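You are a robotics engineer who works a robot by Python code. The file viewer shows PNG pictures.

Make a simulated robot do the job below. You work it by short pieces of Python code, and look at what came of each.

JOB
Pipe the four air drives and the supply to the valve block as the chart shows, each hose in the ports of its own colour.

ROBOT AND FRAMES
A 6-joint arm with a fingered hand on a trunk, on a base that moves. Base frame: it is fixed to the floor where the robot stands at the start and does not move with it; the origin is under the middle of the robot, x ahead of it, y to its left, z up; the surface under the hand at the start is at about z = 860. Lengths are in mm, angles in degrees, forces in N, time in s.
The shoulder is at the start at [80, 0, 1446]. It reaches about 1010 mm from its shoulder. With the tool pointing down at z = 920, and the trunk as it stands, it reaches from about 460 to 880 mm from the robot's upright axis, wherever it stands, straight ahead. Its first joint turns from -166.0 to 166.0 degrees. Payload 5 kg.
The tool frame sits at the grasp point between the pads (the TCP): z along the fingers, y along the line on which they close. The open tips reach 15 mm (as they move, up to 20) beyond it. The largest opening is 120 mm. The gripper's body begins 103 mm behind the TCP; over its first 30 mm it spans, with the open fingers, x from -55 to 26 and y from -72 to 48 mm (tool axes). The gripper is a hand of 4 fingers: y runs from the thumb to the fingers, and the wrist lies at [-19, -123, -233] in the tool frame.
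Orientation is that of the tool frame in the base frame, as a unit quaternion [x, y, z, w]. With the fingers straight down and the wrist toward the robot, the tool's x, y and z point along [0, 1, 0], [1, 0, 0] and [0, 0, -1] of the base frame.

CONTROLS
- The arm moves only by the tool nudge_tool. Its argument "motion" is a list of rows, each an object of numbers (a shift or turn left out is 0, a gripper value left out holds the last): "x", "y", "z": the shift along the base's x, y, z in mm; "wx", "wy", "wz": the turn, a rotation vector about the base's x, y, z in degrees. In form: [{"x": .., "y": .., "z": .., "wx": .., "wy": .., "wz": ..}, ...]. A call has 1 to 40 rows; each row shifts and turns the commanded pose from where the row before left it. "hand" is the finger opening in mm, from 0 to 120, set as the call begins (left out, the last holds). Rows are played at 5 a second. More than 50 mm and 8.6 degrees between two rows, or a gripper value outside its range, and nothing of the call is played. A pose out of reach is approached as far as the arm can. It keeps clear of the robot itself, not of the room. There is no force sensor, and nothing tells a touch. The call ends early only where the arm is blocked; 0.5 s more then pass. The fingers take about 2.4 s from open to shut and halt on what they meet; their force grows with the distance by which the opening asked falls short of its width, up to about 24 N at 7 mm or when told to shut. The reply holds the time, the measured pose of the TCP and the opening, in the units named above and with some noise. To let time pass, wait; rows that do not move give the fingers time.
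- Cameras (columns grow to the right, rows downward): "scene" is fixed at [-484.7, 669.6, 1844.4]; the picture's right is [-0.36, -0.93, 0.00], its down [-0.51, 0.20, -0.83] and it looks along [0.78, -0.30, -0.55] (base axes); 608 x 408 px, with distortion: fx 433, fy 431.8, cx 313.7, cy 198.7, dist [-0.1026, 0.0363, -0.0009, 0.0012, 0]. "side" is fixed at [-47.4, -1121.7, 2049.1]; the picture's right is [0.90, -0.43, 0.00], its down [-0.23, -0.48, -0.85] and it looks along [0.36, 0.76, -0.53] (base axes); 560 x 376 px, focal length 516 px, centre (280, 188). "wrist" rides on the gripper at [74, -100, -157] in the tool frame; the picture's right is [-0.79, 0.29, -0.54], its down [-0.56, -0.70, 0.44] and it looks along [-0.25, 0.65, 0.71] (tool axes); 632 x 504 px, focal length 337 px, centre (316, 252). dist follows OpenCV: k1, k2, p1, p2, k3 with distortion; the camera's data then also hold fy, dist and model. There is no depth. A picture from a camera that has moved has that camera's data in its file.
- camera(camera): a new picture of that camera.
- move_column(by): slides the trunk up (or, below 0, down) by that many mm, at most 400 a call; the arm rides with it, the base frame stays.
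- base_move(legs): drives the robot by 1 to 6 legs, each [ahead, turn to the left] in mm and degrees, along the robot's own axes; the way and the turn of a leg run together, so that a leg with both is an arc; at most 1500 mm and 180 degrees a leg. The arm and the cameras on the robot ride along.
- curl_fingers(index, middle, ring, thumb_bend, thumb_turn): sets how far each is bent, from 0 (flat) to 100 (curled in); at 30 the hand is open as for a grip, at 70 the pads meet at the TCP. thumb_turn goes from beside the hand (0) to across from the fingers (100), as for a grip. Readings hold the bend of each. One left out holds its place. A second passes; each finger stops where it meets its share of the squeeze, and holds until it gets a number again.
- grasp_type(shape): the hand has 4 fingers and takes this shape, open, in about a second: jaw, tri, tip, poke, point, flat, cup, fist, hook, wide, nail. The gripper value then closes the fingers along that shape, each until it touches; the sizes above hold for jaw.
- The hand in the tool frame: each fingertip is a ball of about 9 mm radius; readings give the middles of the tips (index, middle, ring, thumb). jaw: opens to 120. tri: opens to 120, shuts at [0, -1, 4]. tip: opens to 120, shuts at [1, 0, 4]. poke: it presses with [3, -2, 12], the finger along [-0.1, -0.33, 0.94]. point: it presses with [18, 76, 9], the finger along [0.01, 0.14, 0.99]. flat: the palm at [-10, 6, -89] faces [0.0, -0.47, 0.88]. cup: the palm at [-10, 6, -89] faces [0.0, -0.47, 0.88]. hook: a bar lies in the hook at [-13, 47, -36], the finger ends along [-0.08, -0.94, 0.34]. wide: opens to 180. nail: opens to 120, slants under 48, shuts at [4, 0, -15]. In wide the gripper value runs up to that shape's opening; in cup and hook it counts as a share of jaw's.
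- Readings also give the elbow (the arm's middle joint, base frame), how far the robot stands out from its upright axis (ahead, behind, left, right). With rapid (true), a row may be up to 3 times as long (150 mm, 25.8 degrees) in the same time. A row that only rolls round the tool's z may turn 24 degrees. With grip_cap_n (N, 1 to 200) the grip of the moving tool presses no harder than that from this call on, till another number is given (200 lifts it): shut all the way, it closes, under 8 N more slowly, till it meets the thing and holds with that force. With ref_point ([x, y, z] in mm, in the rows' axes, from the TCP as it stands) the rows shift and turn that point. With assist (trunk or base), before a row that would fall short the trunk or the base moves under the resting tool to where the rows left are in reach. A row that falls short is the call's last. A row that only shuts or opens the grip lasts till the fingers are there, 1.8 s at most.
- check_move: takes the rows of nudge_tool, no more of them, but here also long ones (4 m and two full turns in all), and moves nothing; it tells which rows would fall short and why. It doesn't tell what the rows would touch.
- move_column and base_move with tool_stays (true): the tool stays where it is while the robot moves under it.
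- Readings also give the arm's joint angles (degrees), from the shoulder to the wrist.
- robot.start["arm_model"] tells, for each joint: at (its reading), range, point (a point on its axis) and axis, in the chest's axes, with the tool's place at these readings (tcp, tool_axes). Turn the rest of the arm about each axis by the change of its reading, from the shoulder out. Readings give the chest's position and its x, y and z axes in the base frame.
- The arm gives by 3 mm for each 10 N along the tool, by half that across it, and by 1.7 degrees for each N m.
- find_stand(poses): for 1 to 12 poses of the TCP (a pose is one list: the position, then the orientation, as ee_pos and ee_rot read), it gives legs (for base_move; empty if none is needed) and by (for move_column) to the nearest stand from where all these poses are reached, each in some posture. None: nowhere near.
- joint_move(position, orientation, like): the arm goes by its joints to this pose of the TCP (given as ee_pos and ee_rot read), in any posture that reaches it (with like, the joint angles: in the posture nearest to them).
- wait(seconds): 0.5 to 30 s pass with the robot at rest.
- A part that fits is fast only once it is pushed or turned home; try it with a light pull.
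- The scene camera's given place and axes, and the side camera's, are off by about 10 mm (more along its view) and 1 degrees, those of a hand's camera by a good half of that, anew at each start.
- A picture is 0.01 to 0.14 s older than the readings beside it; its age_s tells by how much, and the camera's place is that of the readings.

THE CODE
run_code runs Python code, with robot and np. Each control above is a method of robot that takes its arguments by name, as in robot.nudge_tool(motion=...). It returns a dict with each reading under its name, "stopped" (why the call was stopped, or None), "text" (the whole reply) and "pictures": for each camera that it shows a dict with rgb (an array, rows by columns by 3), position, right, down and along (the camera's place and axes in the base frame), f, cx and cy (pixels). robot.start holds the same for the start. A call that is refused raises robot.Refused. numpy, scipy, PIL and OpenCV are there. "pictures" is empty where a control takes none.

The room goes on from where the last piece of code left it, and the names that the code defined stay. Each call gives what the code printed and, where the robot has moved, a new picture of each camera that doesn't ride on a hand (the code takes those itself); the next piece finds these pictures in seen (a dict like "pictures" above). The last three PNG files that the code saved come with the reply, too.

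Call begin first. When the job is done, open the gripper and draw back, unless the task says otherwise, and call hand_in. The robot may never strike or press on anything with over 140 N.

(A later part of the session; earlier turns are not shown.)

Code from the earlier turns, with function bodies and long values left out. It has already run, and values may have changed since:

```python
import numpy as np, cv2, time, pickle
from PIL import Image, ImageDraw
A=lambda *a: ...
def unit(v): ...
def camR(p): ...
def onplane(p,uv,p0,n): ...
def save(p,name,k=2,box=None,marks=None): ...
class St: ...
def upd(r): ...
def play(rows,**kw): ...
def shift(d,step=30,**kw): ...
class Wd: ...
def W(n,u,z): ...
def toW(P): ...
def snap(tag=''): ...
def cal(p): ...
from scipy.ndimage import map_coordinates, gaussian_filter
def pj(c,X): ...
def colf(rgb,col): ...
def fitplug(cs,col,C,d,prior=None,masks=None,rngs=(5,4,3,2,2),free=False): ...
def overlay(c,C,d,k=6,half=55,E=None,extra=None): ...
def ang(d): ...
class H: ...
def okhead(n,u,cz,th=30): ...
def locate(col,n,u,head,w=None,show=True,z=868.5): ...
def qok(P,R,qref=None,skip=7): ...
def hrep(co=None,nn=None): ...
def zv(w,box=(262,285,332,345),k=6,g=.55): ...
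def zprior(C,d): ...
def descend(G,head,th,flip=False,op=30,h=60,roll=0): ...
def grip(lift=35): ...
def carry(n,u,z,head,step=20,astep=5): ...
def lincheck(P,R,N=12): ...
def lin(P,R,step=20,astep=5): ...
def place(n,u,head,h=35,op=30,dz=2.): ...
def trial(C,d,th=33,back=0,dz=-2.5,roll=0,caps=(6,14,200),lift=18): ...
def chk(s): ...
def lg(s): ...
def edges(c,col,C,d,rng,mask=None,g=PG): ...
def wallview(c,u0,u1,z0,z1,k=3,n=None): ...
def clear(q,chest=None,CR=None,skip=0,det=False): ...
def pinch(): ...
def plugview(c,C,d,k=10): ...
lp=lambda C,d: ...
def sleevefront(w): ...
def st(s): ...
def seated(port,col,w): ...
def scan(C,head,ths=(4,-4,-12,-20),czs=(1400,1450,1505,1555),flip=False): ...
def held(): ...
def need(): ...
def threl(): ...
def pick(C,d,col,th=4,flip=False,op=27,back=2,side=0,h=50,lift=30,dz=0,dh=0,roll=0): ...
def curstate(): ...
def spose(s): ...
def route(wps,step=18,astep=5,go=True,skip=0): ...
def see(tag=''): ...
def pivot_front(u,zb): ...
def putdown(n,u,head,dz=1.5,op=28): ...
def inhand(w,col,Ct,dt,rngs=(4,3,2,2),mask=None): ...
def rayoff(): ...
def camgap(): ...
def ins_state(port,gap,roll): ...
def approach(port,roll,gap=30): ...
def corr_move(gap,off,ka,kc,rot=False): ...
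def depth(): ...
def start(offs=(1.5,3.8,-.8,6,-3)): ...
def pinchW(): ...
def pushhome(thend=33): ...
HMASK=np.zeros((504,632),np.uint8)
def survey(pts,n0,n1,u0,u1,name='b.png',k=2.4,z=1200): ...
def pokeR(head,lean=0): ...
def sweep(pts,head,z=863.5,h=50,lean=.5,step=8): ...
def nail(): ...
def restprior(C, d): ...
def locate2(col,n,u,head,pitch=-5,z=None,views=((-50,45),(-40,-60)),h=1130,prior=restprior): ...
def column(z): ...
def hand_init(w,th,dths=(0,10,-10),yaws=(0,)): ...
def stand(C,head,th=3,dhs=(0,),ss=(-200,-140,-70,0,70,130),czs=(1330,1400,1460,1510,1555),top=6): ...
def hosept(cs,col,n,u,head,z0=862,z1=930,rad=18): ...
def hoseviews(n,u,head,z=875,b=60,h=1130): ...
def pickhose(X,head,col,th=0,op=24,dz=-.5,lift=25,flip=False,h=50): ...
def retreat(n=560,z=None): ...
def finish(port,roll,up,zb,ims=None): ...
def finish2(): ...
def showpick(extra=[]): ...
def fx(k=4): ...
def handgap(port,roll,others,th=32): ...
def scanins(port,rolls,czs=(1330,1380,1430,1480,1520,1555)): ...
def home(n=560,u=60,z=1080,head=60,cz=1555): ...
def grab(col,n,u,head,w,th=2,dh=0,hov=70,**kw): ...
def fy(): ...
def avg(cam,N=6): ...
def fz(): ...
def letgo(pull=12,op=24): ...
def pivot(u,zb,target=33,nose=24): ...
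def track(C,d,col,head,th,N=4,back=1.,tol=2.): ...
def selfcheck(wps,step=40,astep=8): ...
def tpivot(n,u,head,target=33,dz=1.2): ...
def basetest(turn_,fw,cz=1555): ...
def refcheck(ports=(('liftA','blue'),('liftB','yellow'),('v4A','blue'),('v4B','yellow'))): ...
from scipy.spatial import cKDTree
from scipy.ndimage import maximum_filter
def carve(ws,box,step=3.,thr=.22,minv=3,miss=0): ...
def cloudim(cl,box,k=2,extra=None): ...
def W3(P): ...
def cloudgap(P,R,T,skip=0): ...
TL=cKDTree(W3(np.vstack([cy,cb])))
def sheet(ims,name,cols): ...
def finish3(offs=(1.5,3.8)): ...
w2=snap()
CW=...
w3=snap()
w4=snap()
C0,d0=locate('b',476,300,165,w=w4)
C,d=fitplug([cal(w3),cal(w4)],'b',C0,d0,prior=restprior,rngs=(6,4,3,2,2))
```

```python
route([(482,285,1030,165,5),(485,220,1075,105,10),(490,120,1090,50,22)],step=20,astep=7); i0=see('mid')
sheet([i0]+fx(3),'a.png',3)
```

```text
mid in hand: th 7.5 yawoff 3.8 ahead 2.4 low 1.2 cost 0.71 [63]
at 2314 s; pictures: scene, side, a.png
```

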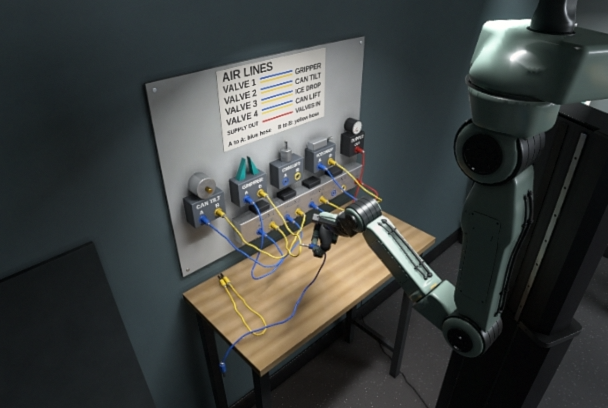

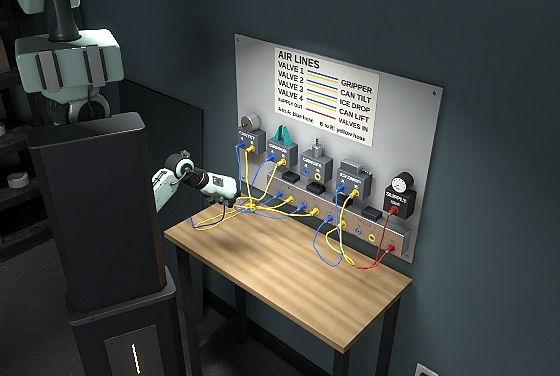

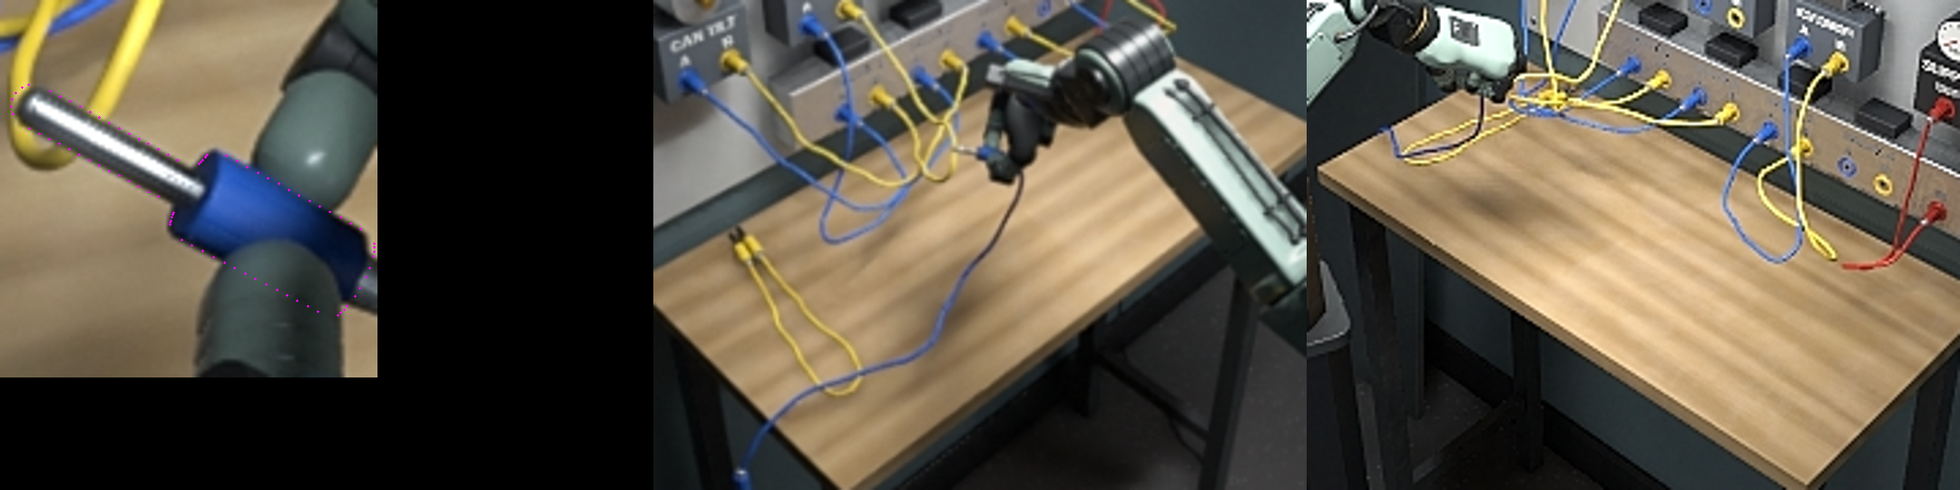

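```python
wp=[(500,20,1090,15,22),(510,-60,1080,-5,20)]
print(route(wp,go=False),selfcheck(wp)[:60]); route(wp,step=12,astep=5); a=fx(3)[0]; i0=see('mid')
sheet([i0,a],'a.png',3)
```

```text
(np.float64(16.1), array([ 491.,  107., 1091.,   46.,   22.,   -0.]), array([ 67., -12.,   0., 131., -13., -78.,  50.])) every row is in reach
fingertips at the last pose, as now be
mid in hand: th 3.1 yawoff 2.5 ahead 2.6 low 1.8 cost 0.30 [62]
at 2321 s; pictures: scene, side, a.png
```

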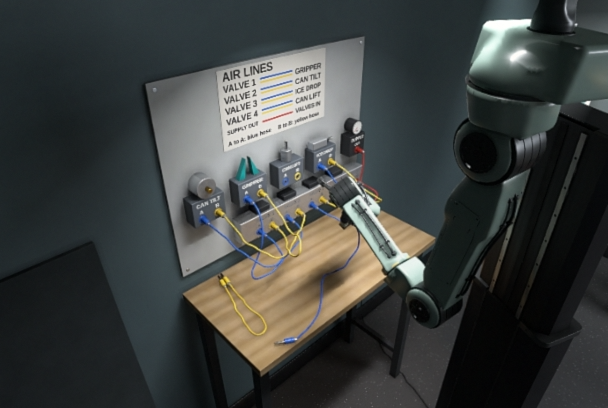

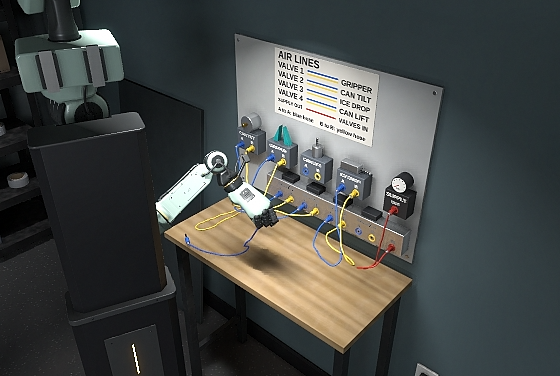

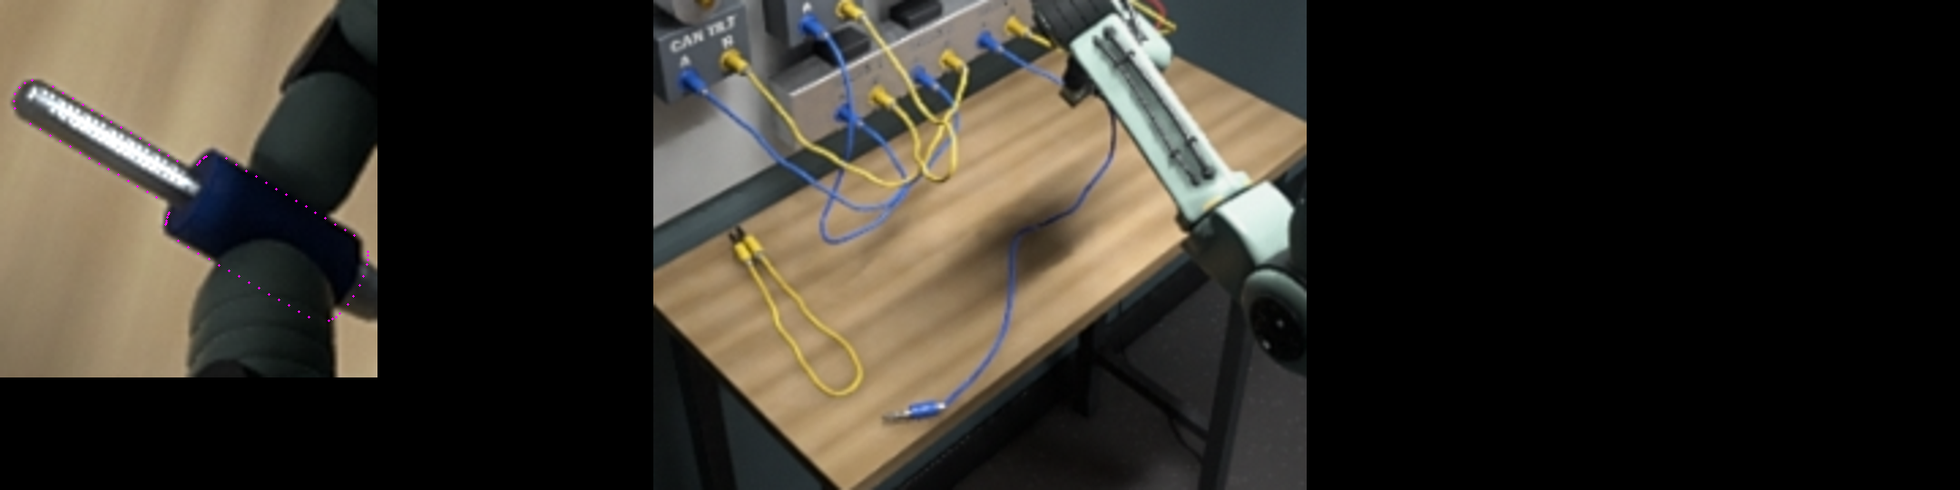

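```python
route([(600,-60,1080,-3,25),(680,-35,1085,0,28)],step=14); i0=see('pre'); a=fx(3)[0]
if threl()>8: H.d=unit(A(1,0,0.04))
im=pivot(-35,1115.2,target=36); print(curstate())
route([(690,-28,1105,0,55),(690,-11,1135,0,35)],step=12); im0=see('pre')
sheet([i0,a,im,im0],'a.png',4)
```

```text
pre in hand: th 2.3 yawoff 1.6 ahead 2.3 low 2.7 cost 0.38 [64]
in hand: th 30.6 yawoff 2.8 ahead 1.9 low 2.6 cost 0.28 [68]
[ 703.24  -36.63 1091.88    0.19   60.37   -0.16]
pre in hand: th 18.6 yawoff 6.3 ahead 3.1 low 4.9 cost 0.49 [70]
at 2334 s; pictures: scene, side, a.png
```

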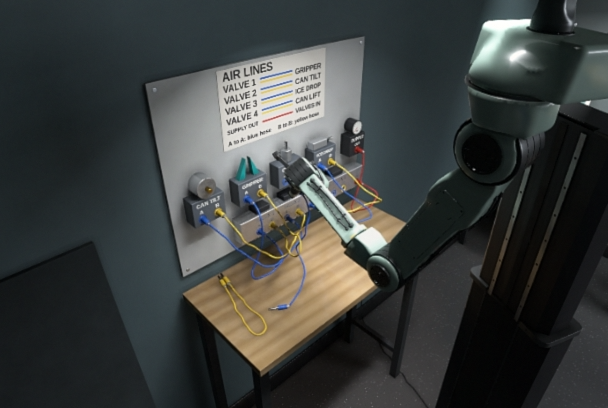

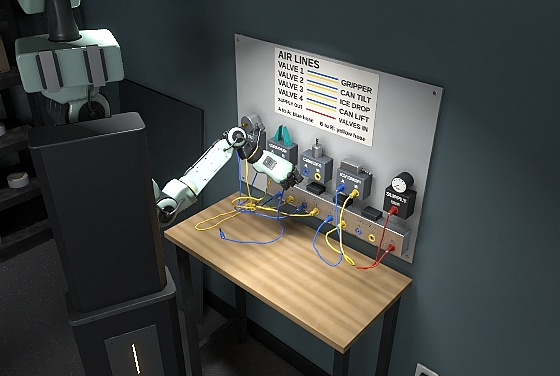

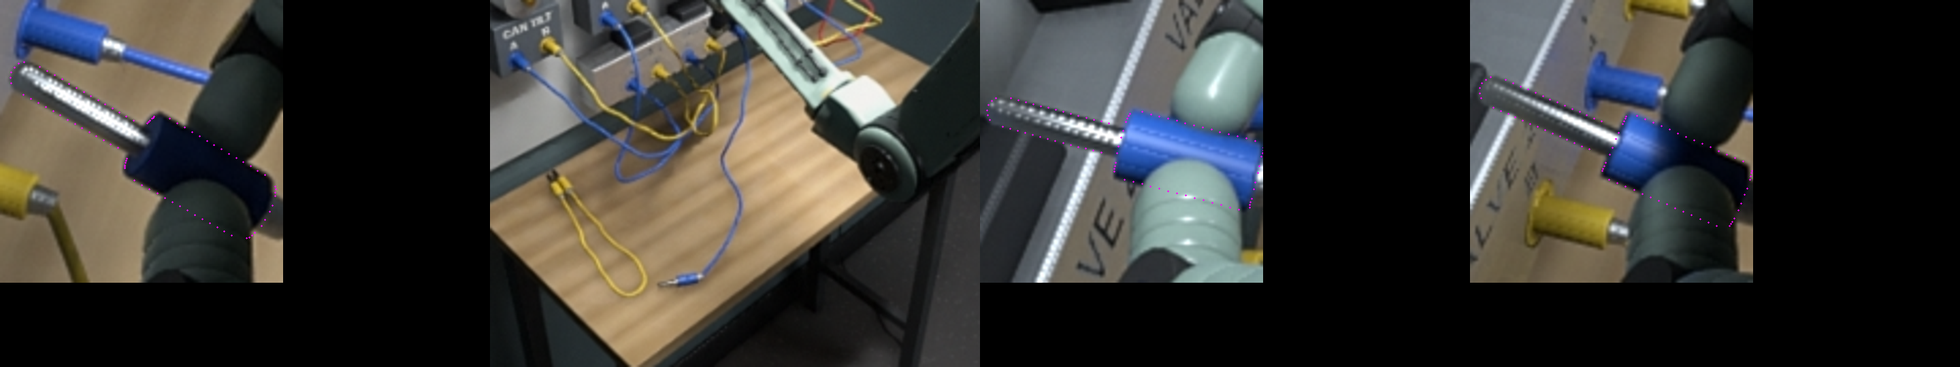

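```python
im=approach('liftA',0); im2=see('near'); print(curstate(),St.q.round(),camgap())
sheet([im,im2,save(H.w,None,.85)],'a.png',3)
```

```text
front in hand: th 18.2 yawoff 7.1 ahead 2.9 low 5.1 cost 0.30 [71]
near in hand: th 17.7 yawoff 6.5 ahead 2.8 low 5.9 cost 0.44 [71]
[ 702.96  -14.62 1141.33    2.68   18.37    0.84] [ 69.  29.   0.  88. -36. -95.  82.] 45.54994858350236
at 2338 s; pictures: scene, side, a.png
```

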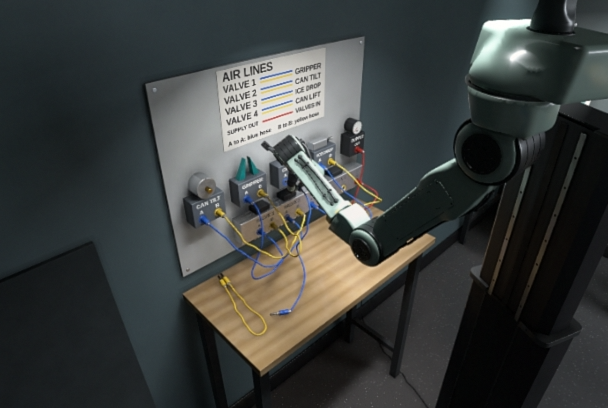

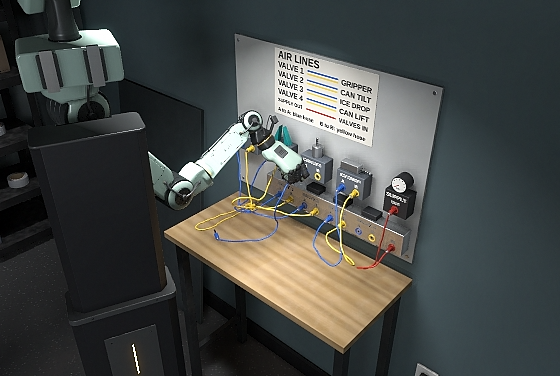

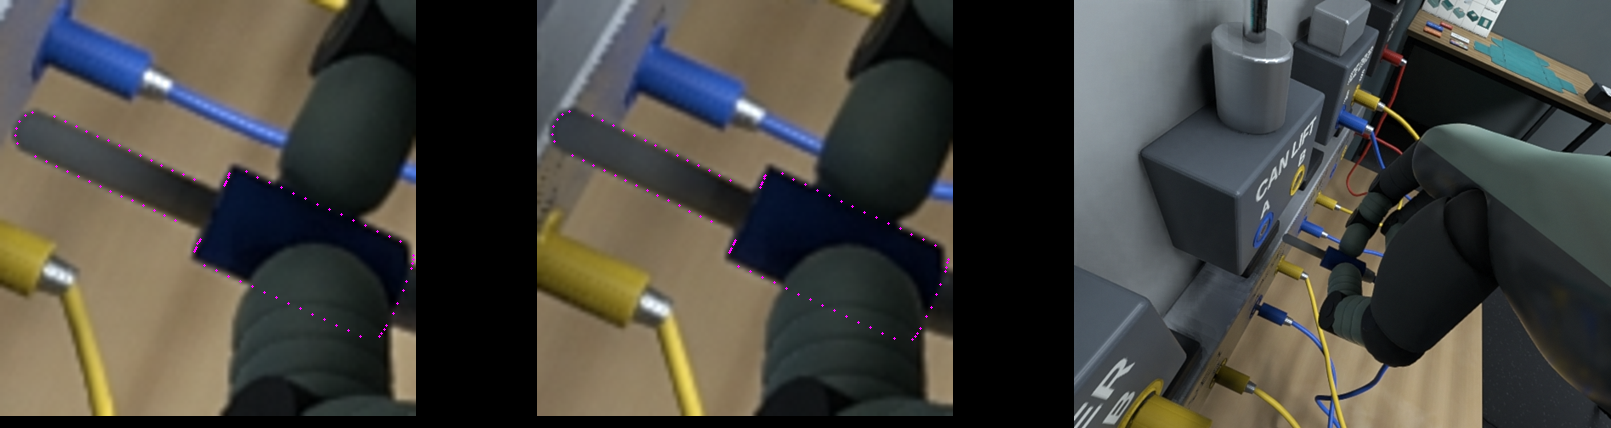

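```python
ok=finish3((1.5,-1.5)); print(curstate(),St.q.round())
```

```text
off 1.5 th 17.6 e [-2.78 -3.62  0.52] along 1.5 clear 33 depth 6.9 pushed -1.4 turned 3.6
a [-28.68  -0.23   4.42] clr 34; 5 [-27.02  -0.94   3.92] clr 31; 5 [-20.63  -1.58   5.13] clr 26; 5 [-16.41  -0.8    4.32] clr 21; 2.5 [-14.87  -1.02   5.02] clr 21; last [-12.2   -0.9    6.62] clr 18; extra 17.5
[ 686.42  -12.52 1196.84    3.45   32.73    0.07] [ 69.  23.   0. 104. -35. -91.  84.]
at 2359 s; pictures: scene, side, a.png
```

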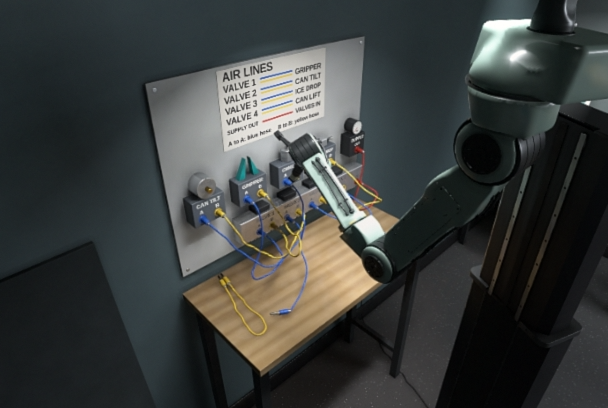

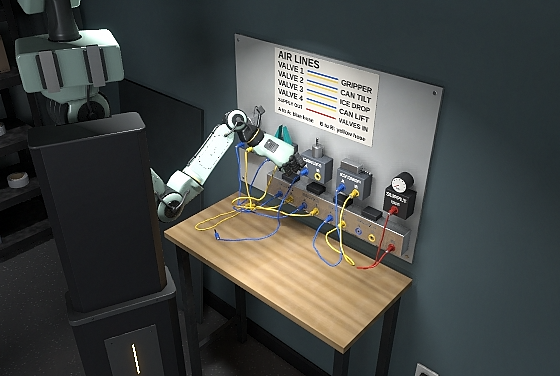

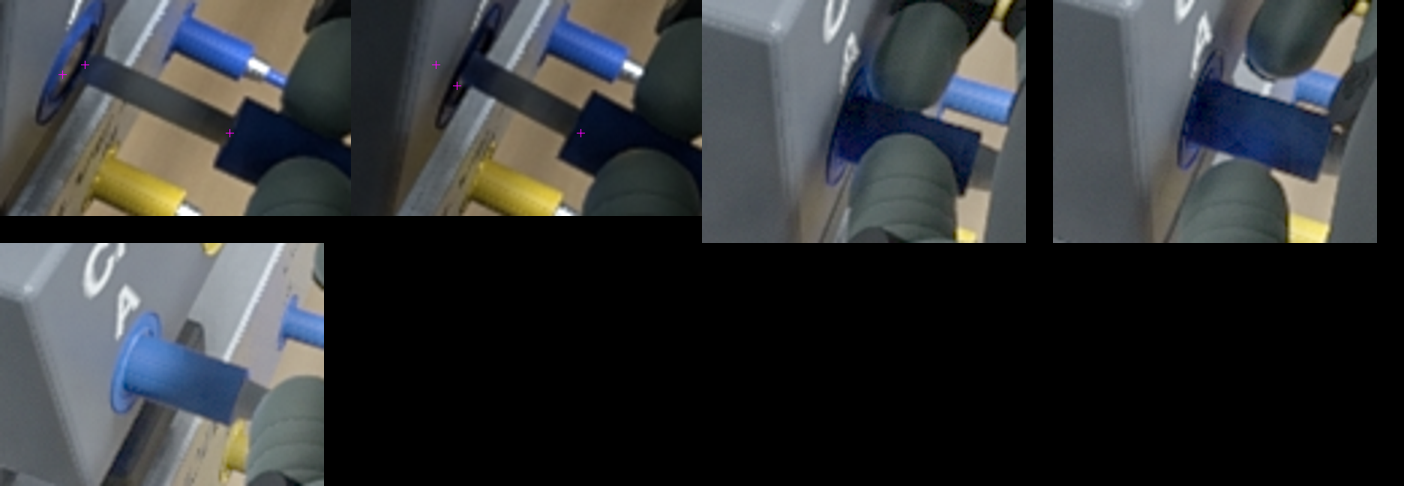

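```python
route([(630,-30,1220,5,42,0),(600,-80,1220,5,42,0)])
r=upd(robot.base_move(legs=[[0,-80]],tool_stays=True)); upd(robot.wait(seconds=1)); print(r['robot x, y, heading'],curstate(),St.q.round())
VR=[snap()]
for wp in [(600,-220,1220,5,42),(560,-330,1180,40,35),(520,-400,1120,80,30),(490,-300,1060,75,25),(490,-170,1050,40,30),(540,-90,1090,10,35)]:
    t=route([wp],go=False); print(wp,t[0],selfcheck([wp])[:25])
    if t[0]>0: route([wp],step=25,astep=7); VR.append(snap())
sheet([save(w,None,1) for w in VR[:6]],'b.png',3)
```

```text
[4.1, 59.5, 9.9] [ 600.09  -77.05 1221.62    5.53   41.88   -0.01] [-13.   3.   0. 132. -34. -91.  85.]
(600, -220, 1220, 5, 42) 14.9 every row is in reach
fin
(560, -330, 1180, 40, 35) 20.1 every row is in reach
fin
(520, -400, 1120, 80, 30) 18.1 every row is in reach
fin
(490, -300, 1060, 75, 25) 18.1 every row is in reach
fin
(490, -170, 1050, 40, 30) 25.0 every row is in reach
fin
(540, -90, 1090, 10, 35) 19.8 every row is in reach
fin
at 2387 s; pictures: scene, side, b.png
```

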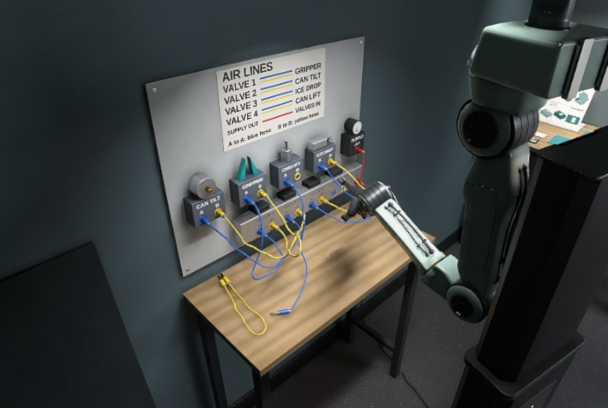

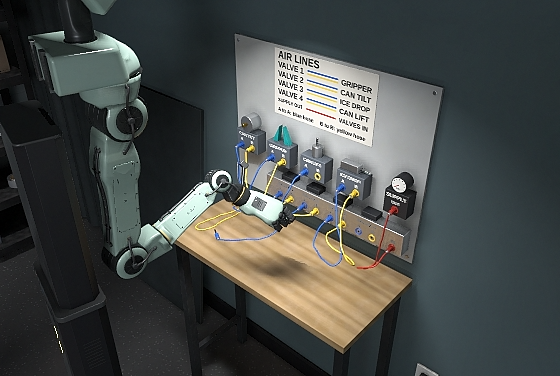

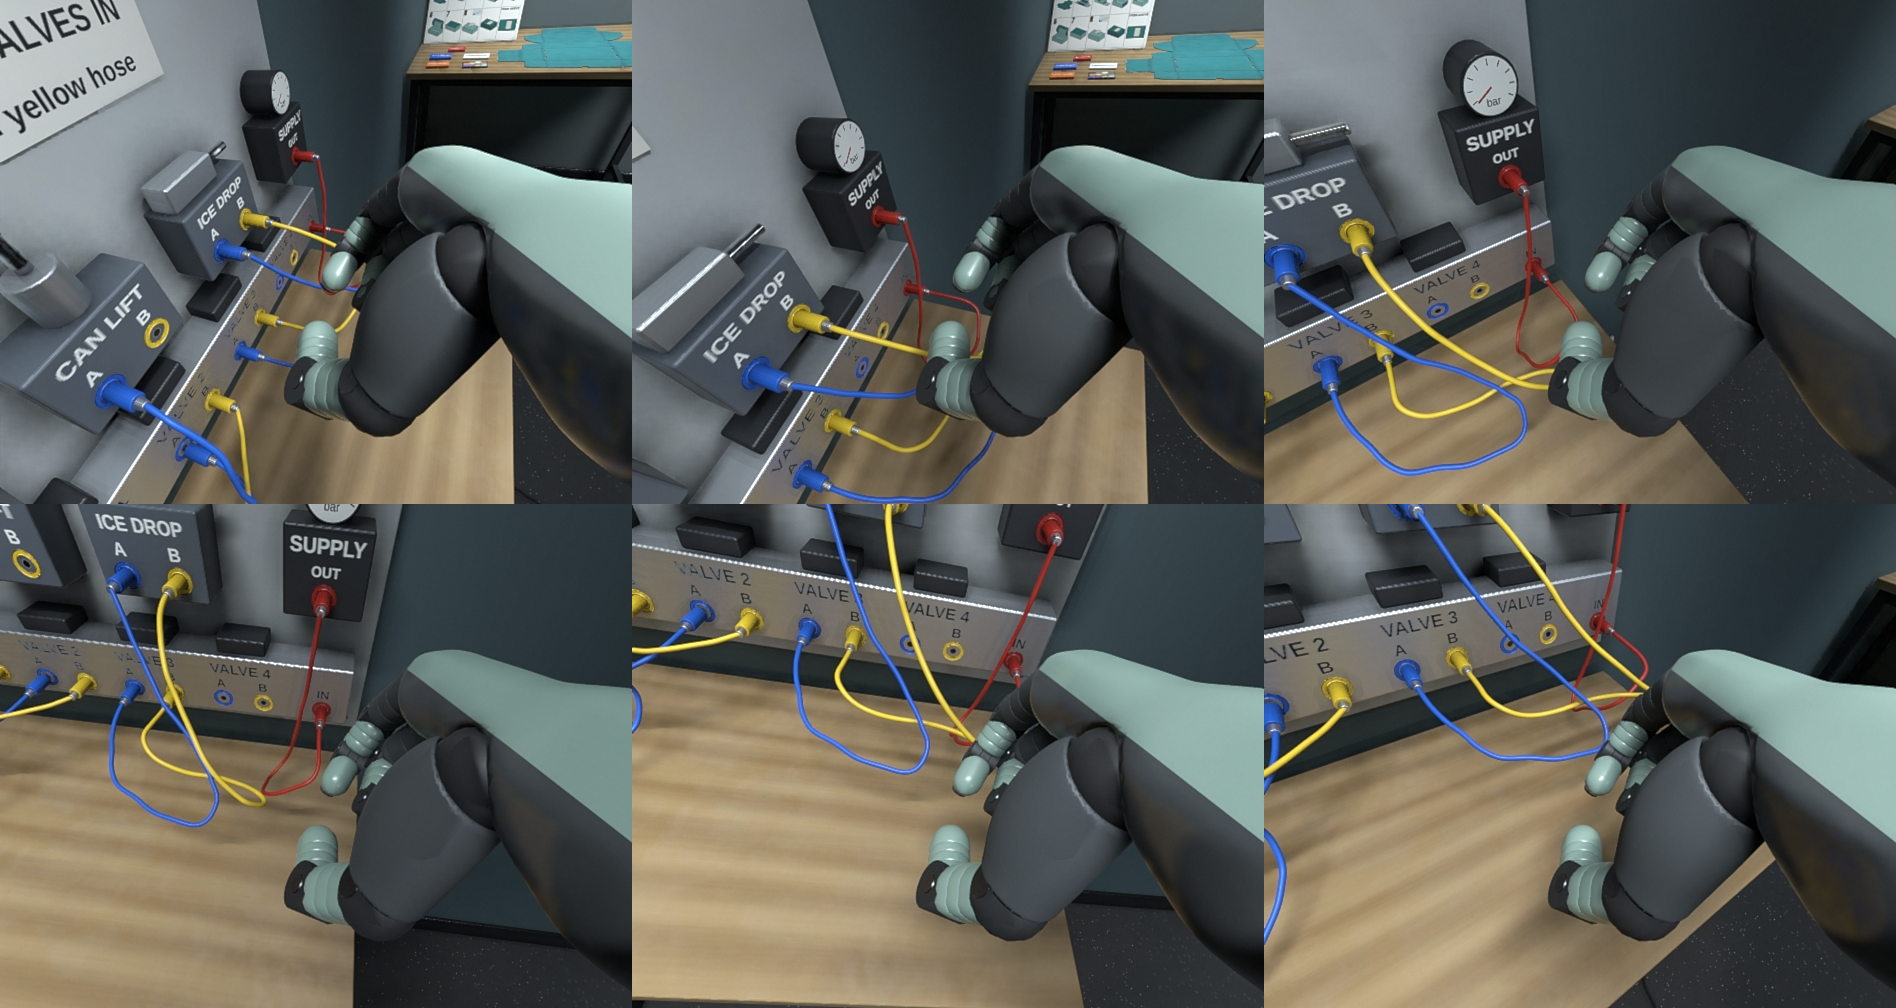

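```python
lib=r'''
def trace(ws,i,col,px,n0=520,n1=750,ds=5,lam=.012):
    cs=[cal(w) for w in ws]; c=cs[i]; px=np.array(px,float); L=np.r_[0,np.cumsum(np.linalg.norm(np.diff(px,axis=0),axis=1))]; t=np.arange(0,L[-1],ds)
    uv=np.c_[np.interp(t,L,px[:,0]),np.interp(t,L,px[:,1])]; ns=np.arange(n0,n1,1.5)
    F=[]
    for k in cs:
        f=colf(k['rgb'],col)
        if col=='r': f=f*(k['rgb'][...,1]<.55*k['rgb'][...,0])
        if col=='y': f=np.clip(f-.25,0,1)*2
        F.append(np.minimum(gaussian_filter(maximum_filter(np.minimum(f,.6),3),1.5),.6))
    tg=np.gradient(uv,axis=0); nn=np.c_[tg[:,1],-tg[:,0]]; nn/=np.linalg.norm(nn,axis=1)[:,None]; o=np.arange(-4,4.1,.5)
    f0=gaussian_filter(colf(c['rgb'],col),1.); g=map_coordinates(f0,[uv[:,1,None]+nn[:,1,None]*o,uv[:,0,None]+nn[:,0,None]*o],order=1); uv=uv+nn*o[g.argmax(1)][:,None]
    R=camR(c); rays=np.array([unit(onplane(c,p,Wd.n*700,Wd.n)-c['position']) for p in uv])
    X=c['position']+rays[:,None]*((ns[None]-c['position']@Wd.n)/(rays@Wd.n)[:,None])[...,None]; S=np.zeros(X.shape[:2])
    for j,k in enumerate(cs):
        if j==i: continue
        p=pj(k,X.reshape(-1,3)); v=map_coordinates(F[j],[p[:,1],p[:,0]],order=1,cval=.15); h=map_coordinates(HMASK.astype(float),[p[:,1],p[:,0]],order=0)
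        S+=np.where(h>0,np.maximum(v,.15),v).reshape(S.shape)
    D=S[0].copy(); bp=[]; pen=lam*(ns[:,None]-ns[None])**2/4
    for k in range(1,len(uv)):
        M=D[None]-pen; bp.append(M.argmax(1)); D=M.max(1)+S[k]
    j=[D.argmax()]
    for b in bp[::-1]: j.append(b[j[-1]])
    P=X[np.arange(len(uv)),j[::-1]]; P=gaussian_filter(P,(1.2,0),mode='nearest'); L=np.r_[0,np.cumsum(np.linalg.norm(np.diff(P,axis=0),axis=1))]; t=np.arange(0,L[-1],4)
    return np.array([np.interp(t,L,P[:,k]) for k in range(3)]).T
'''
open('lib22.py','a').write(lib); exec(lib)
HB=trace(VR,3,'b',[(113,85),(135,125),(160,175),(190,230),(212,270),(217,295),(210,317),(192,321),(160,310),(130,288),(114,270),(112,240),(118,210),(128,198)])
HY=trace(VR,3,'y',[(169,90),(160,110),(160,150),(175,200),(195,245),(215,280),(240,298),(258,301),(262,293),(245,278),(205,272),(170,265),(148,245),(146,230),(158,208),(168,198)])
HR=trace(VR,3,'r',[(319,108),(314,150),(303,210),(297,245),(275,275),(265,290),(285,287),(312,280),(319,255),(319,220)])
for h in (HB,HY,HR): print(len(h)*4,[tuple(int(v) for v in p) for p in toW(h[::8])])
bx=((540,780),(-440,-80),(880,1180)); sheet(cloudim(dict(b=toW(HB),y=toW(HY),r=toW(HR)),bx,2),'a.png',3)
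ims=[]
for w in (VR[2],VR[4],VR[5]):
    c=cal(w); im=save(w,None,1); d=ImageDraw.Draw(im)
    for p in pj(c,np.vstack([HB,HY,HR])[::2]): d.point(tuple(p),fill=(255,255,255))
    ims.append(im)
sheet(ims,'b.png',3)
```

```text
488 [(728, -173, 1132), (719, -185, 1104), (707, -199, 1078), (694, -213, 1052), (678, -230, 1031), (658, -249, 1015), (641, -266, 994), (623, -282, 973), (597, -275, 958), (595, -245, 954), (603, -214, 957), (617, -186, 962), (635, -161, 968), (663, -147, 976), (692, -137, 983), (723, -133, 989)]
512 [(739, -225, 1130), (708, -228, 1128), (681, -235, 1113), (659, -245, 1092), (642, -258, 1069), (625, -275, 1048), (606, -294, 1030), (599, -316, 1009), (610, -332, 987), (634, -323, 971), (640, -293, 976), (645, -263, 975), (651, -233, 970), (655, -204, 979), (677, -186, 991), (709, -184, 991)]
480 [(736, -369, 1131), (728, -370, 1101), (727, -367, 1070), (728, -364, 1038), (730, -359, 1006), (734, -355, 975), (739, -351, 944), (742, -341, 914), (726, -327, 894), (697, -325, 906), (672, -329, 925), (652, -339, 947), (650, -364, 966), (667, -386, 978), (697, -386, 987)]
at 2387 s; pictures: a.png, b.png
```

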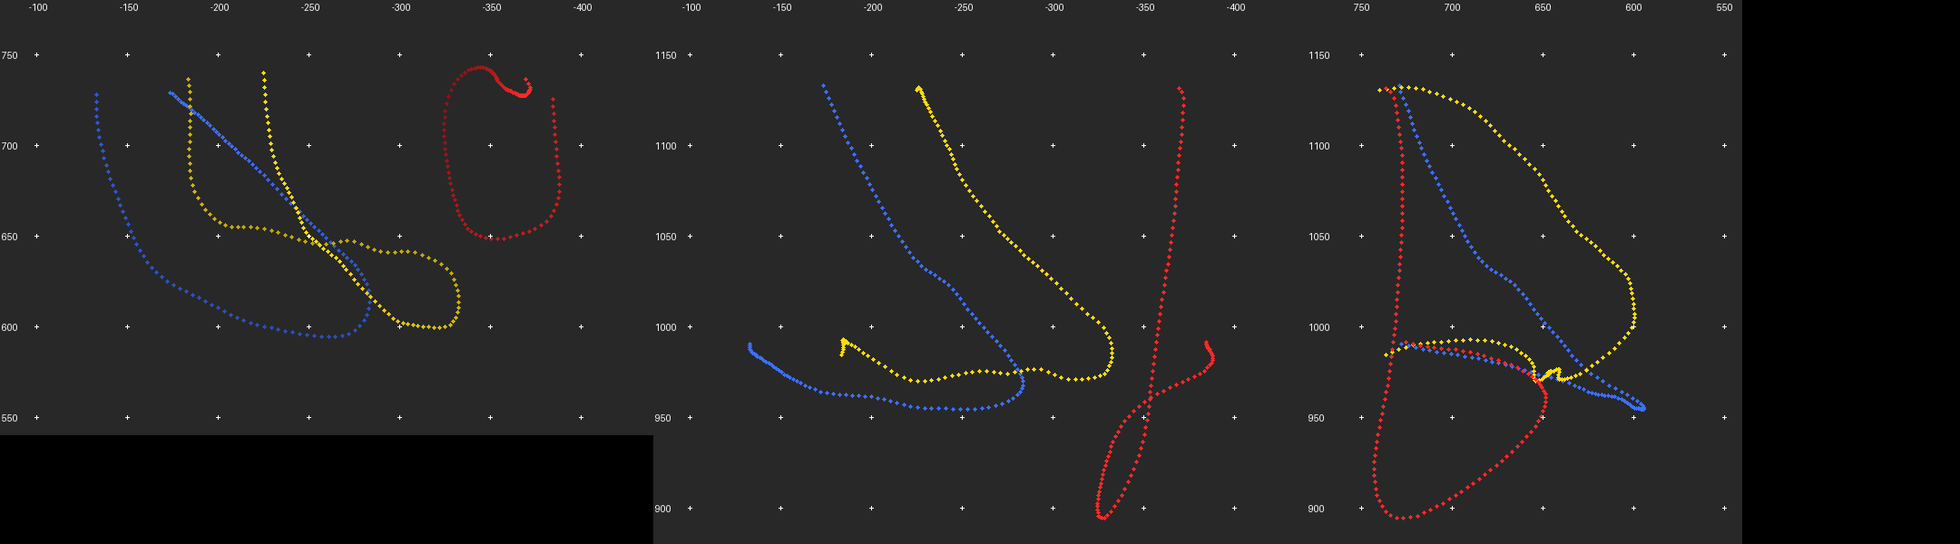

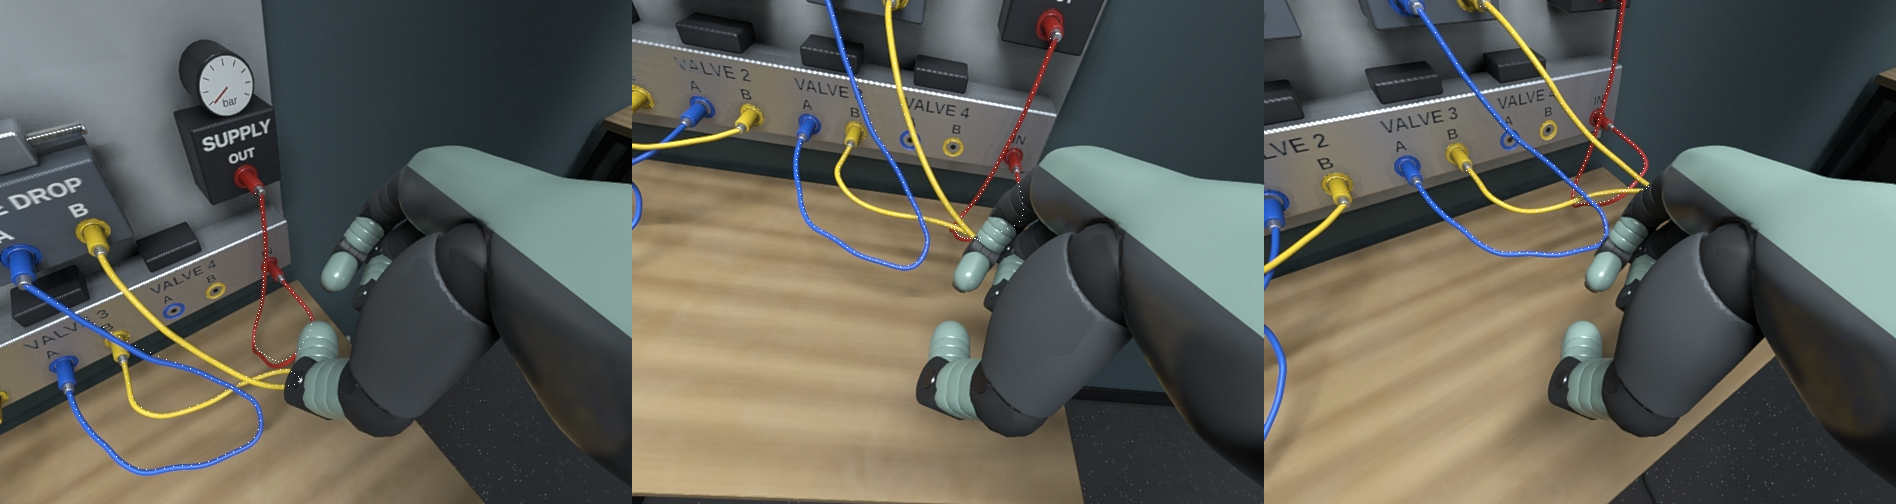

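```python
TR=cKDTree(np.vstack([HB,HY,HR])); TRr=cKDTree(HR)
wp1=[(500,-200,1060,10,25,0),(500,-400,1000,0,15,15),(520,-410,925,0,10,20),(595,-410,925,0,10,20)]
wp2=[(595,-330,925,0,10,20),(585,-250,925,0,10,20),(585,-190,925,0,10,20)]
for s in wp1+wp2: print(s,cloudgap(*spose(A(*s)),TR),cloudgap(*spose(A(*s)),TRr))
print(route(wp1+wp2,go=False),selfcheck(wp1+wp2)[:40])
play([{}],hand=0,grip_cap_n=10); route(wp1,step=25); a=[fx(3)[1]]; route(wp2,step=12); a.append(fx(3)[1]); a.append(save(snap(),None,1))
sheet(a,'a.png',3)
```

```text
(500, -200, 1060, 10, 25, 0) (111, 1) (201, 1)
(500, -400, 1000, 0, 15, 15) (95, 2) (146, 2)
(520, -410, 925, 0, 10, 20) (83, 7) (117, 2)
(595, -410, 925, 0, 10, 20) (31, 7) (45, 7)
(595, -330, 925, 0, 10, 20) (-7, 8) (50, 3)
(585, -250, 925, 0, 10, 20) (7, 2) (59, 3)
(585, -190, 925, 0, 10, 20) (-2, 3) (95, 3)
(np.float64(20.5), array([ 534., -107., 1088.,   10.,   33.,   -0.]), array([ -5., -12.,   0., 126., -28., -74.,  82.])) every row is in reach
fingertips at the
at 2399 s; pictures: scene, side, a.png
```

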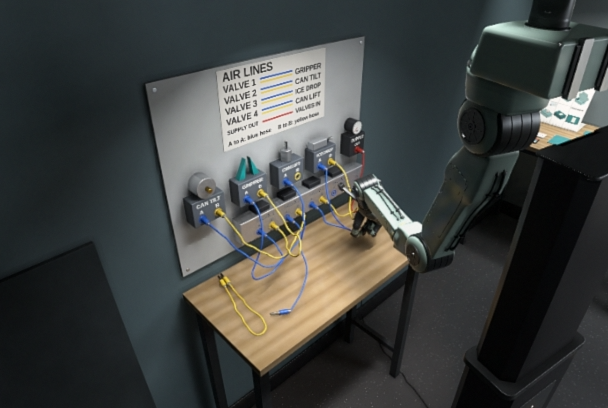

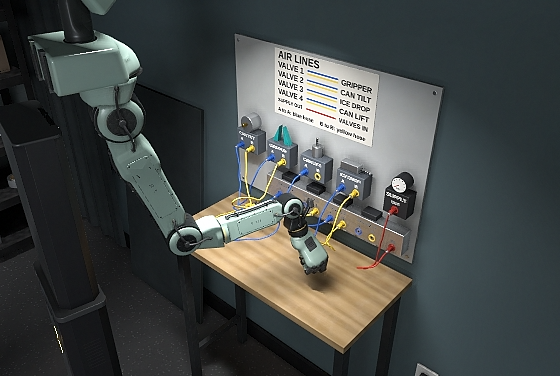

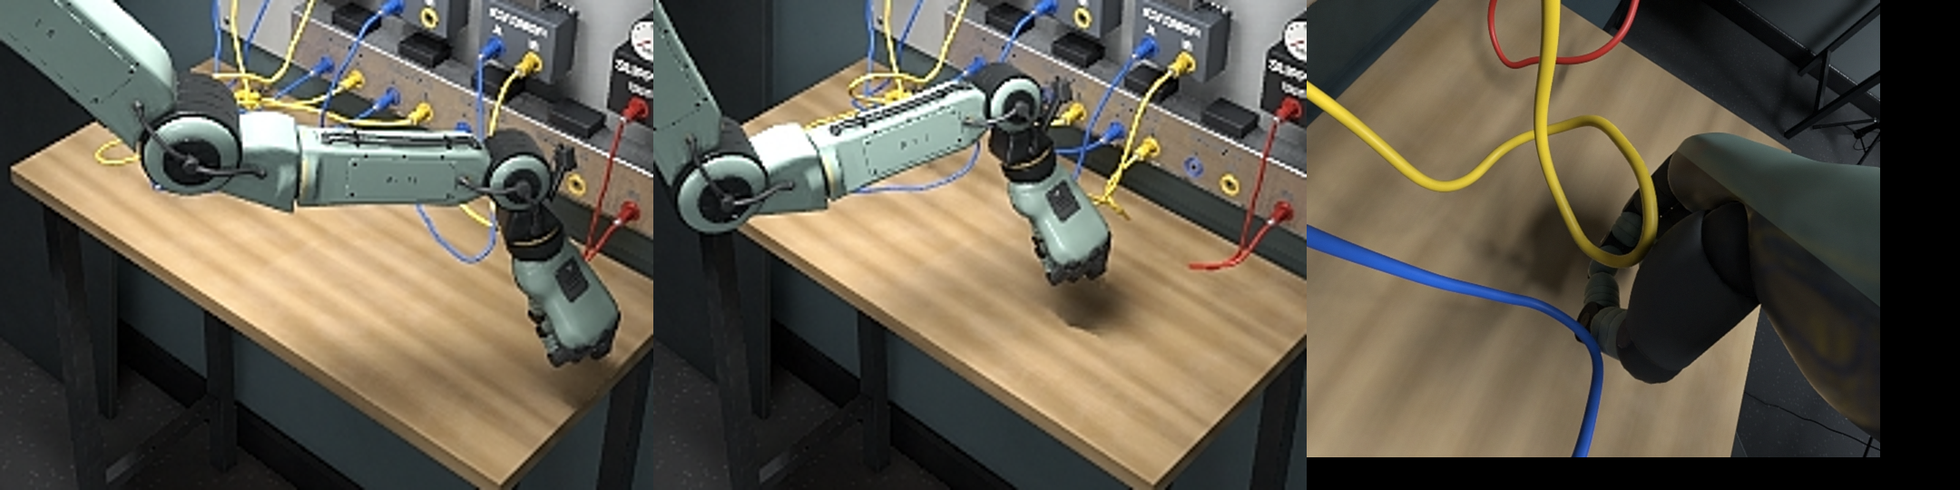

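```python
route([(605,-170,925,0,10,20),(605,-130,925,0,10,20)],step=10); a=[save(snap(),None,1)]
route([(560,-150,925,0,10,20),(490,-190,935,0,12,15)],step=12); a.append(save(snap(),None,1)); a.append(fx(3)[1])
sheet(a,'a.png',3)
```

```text
at 2404 s; pictures: scene, side, a.png
```

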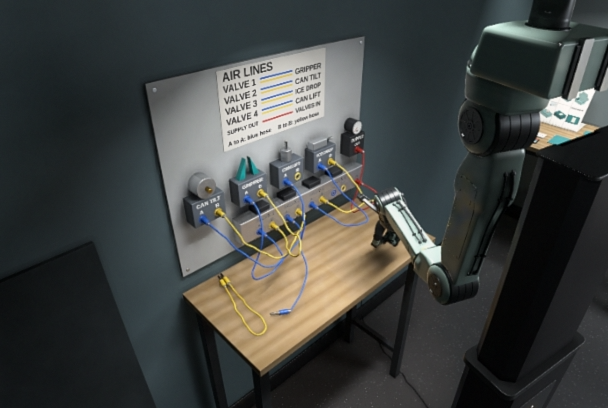

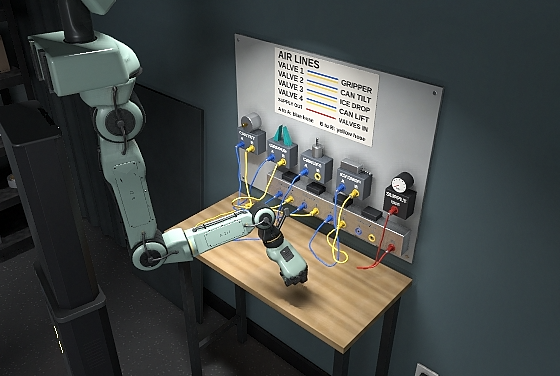

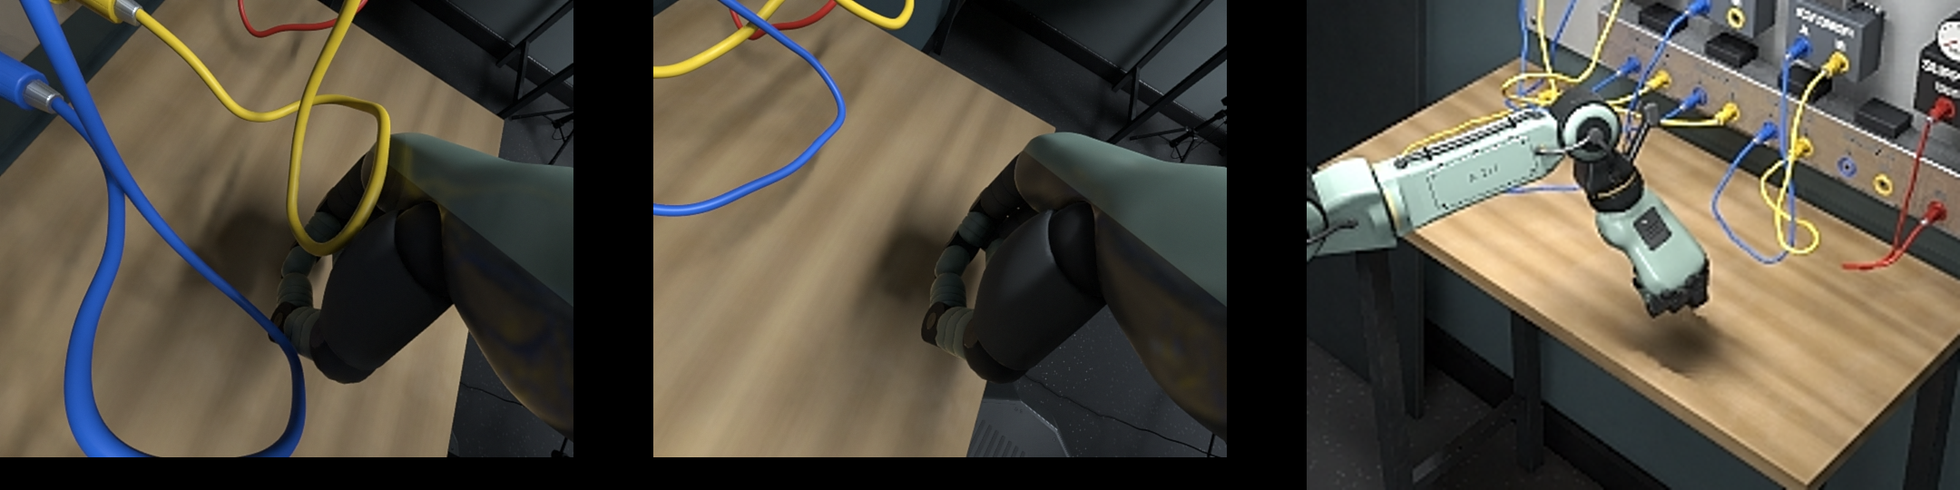

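```python
play([{}],hand=27,grip_cap_n=200)
route([(480,-180,1040,30,28,0)],step=25,astep=7); VR=[snap()]
for wp in [(490,-300,1060,75,25),(520,-400,1120,80,30),(540,-350,1190,50,35),(600,-150,1210,10,40)]:
    route([wp],step=28,astep=8); VR.append(snap())
sheet([save(w,None,1) for w in (VR[0],VR[1],VR[3])],'a.png',3); save(VR[2],'b.png',2)
```

```text
at 2417 s; pictures: scene, side, a.png, b.png
```

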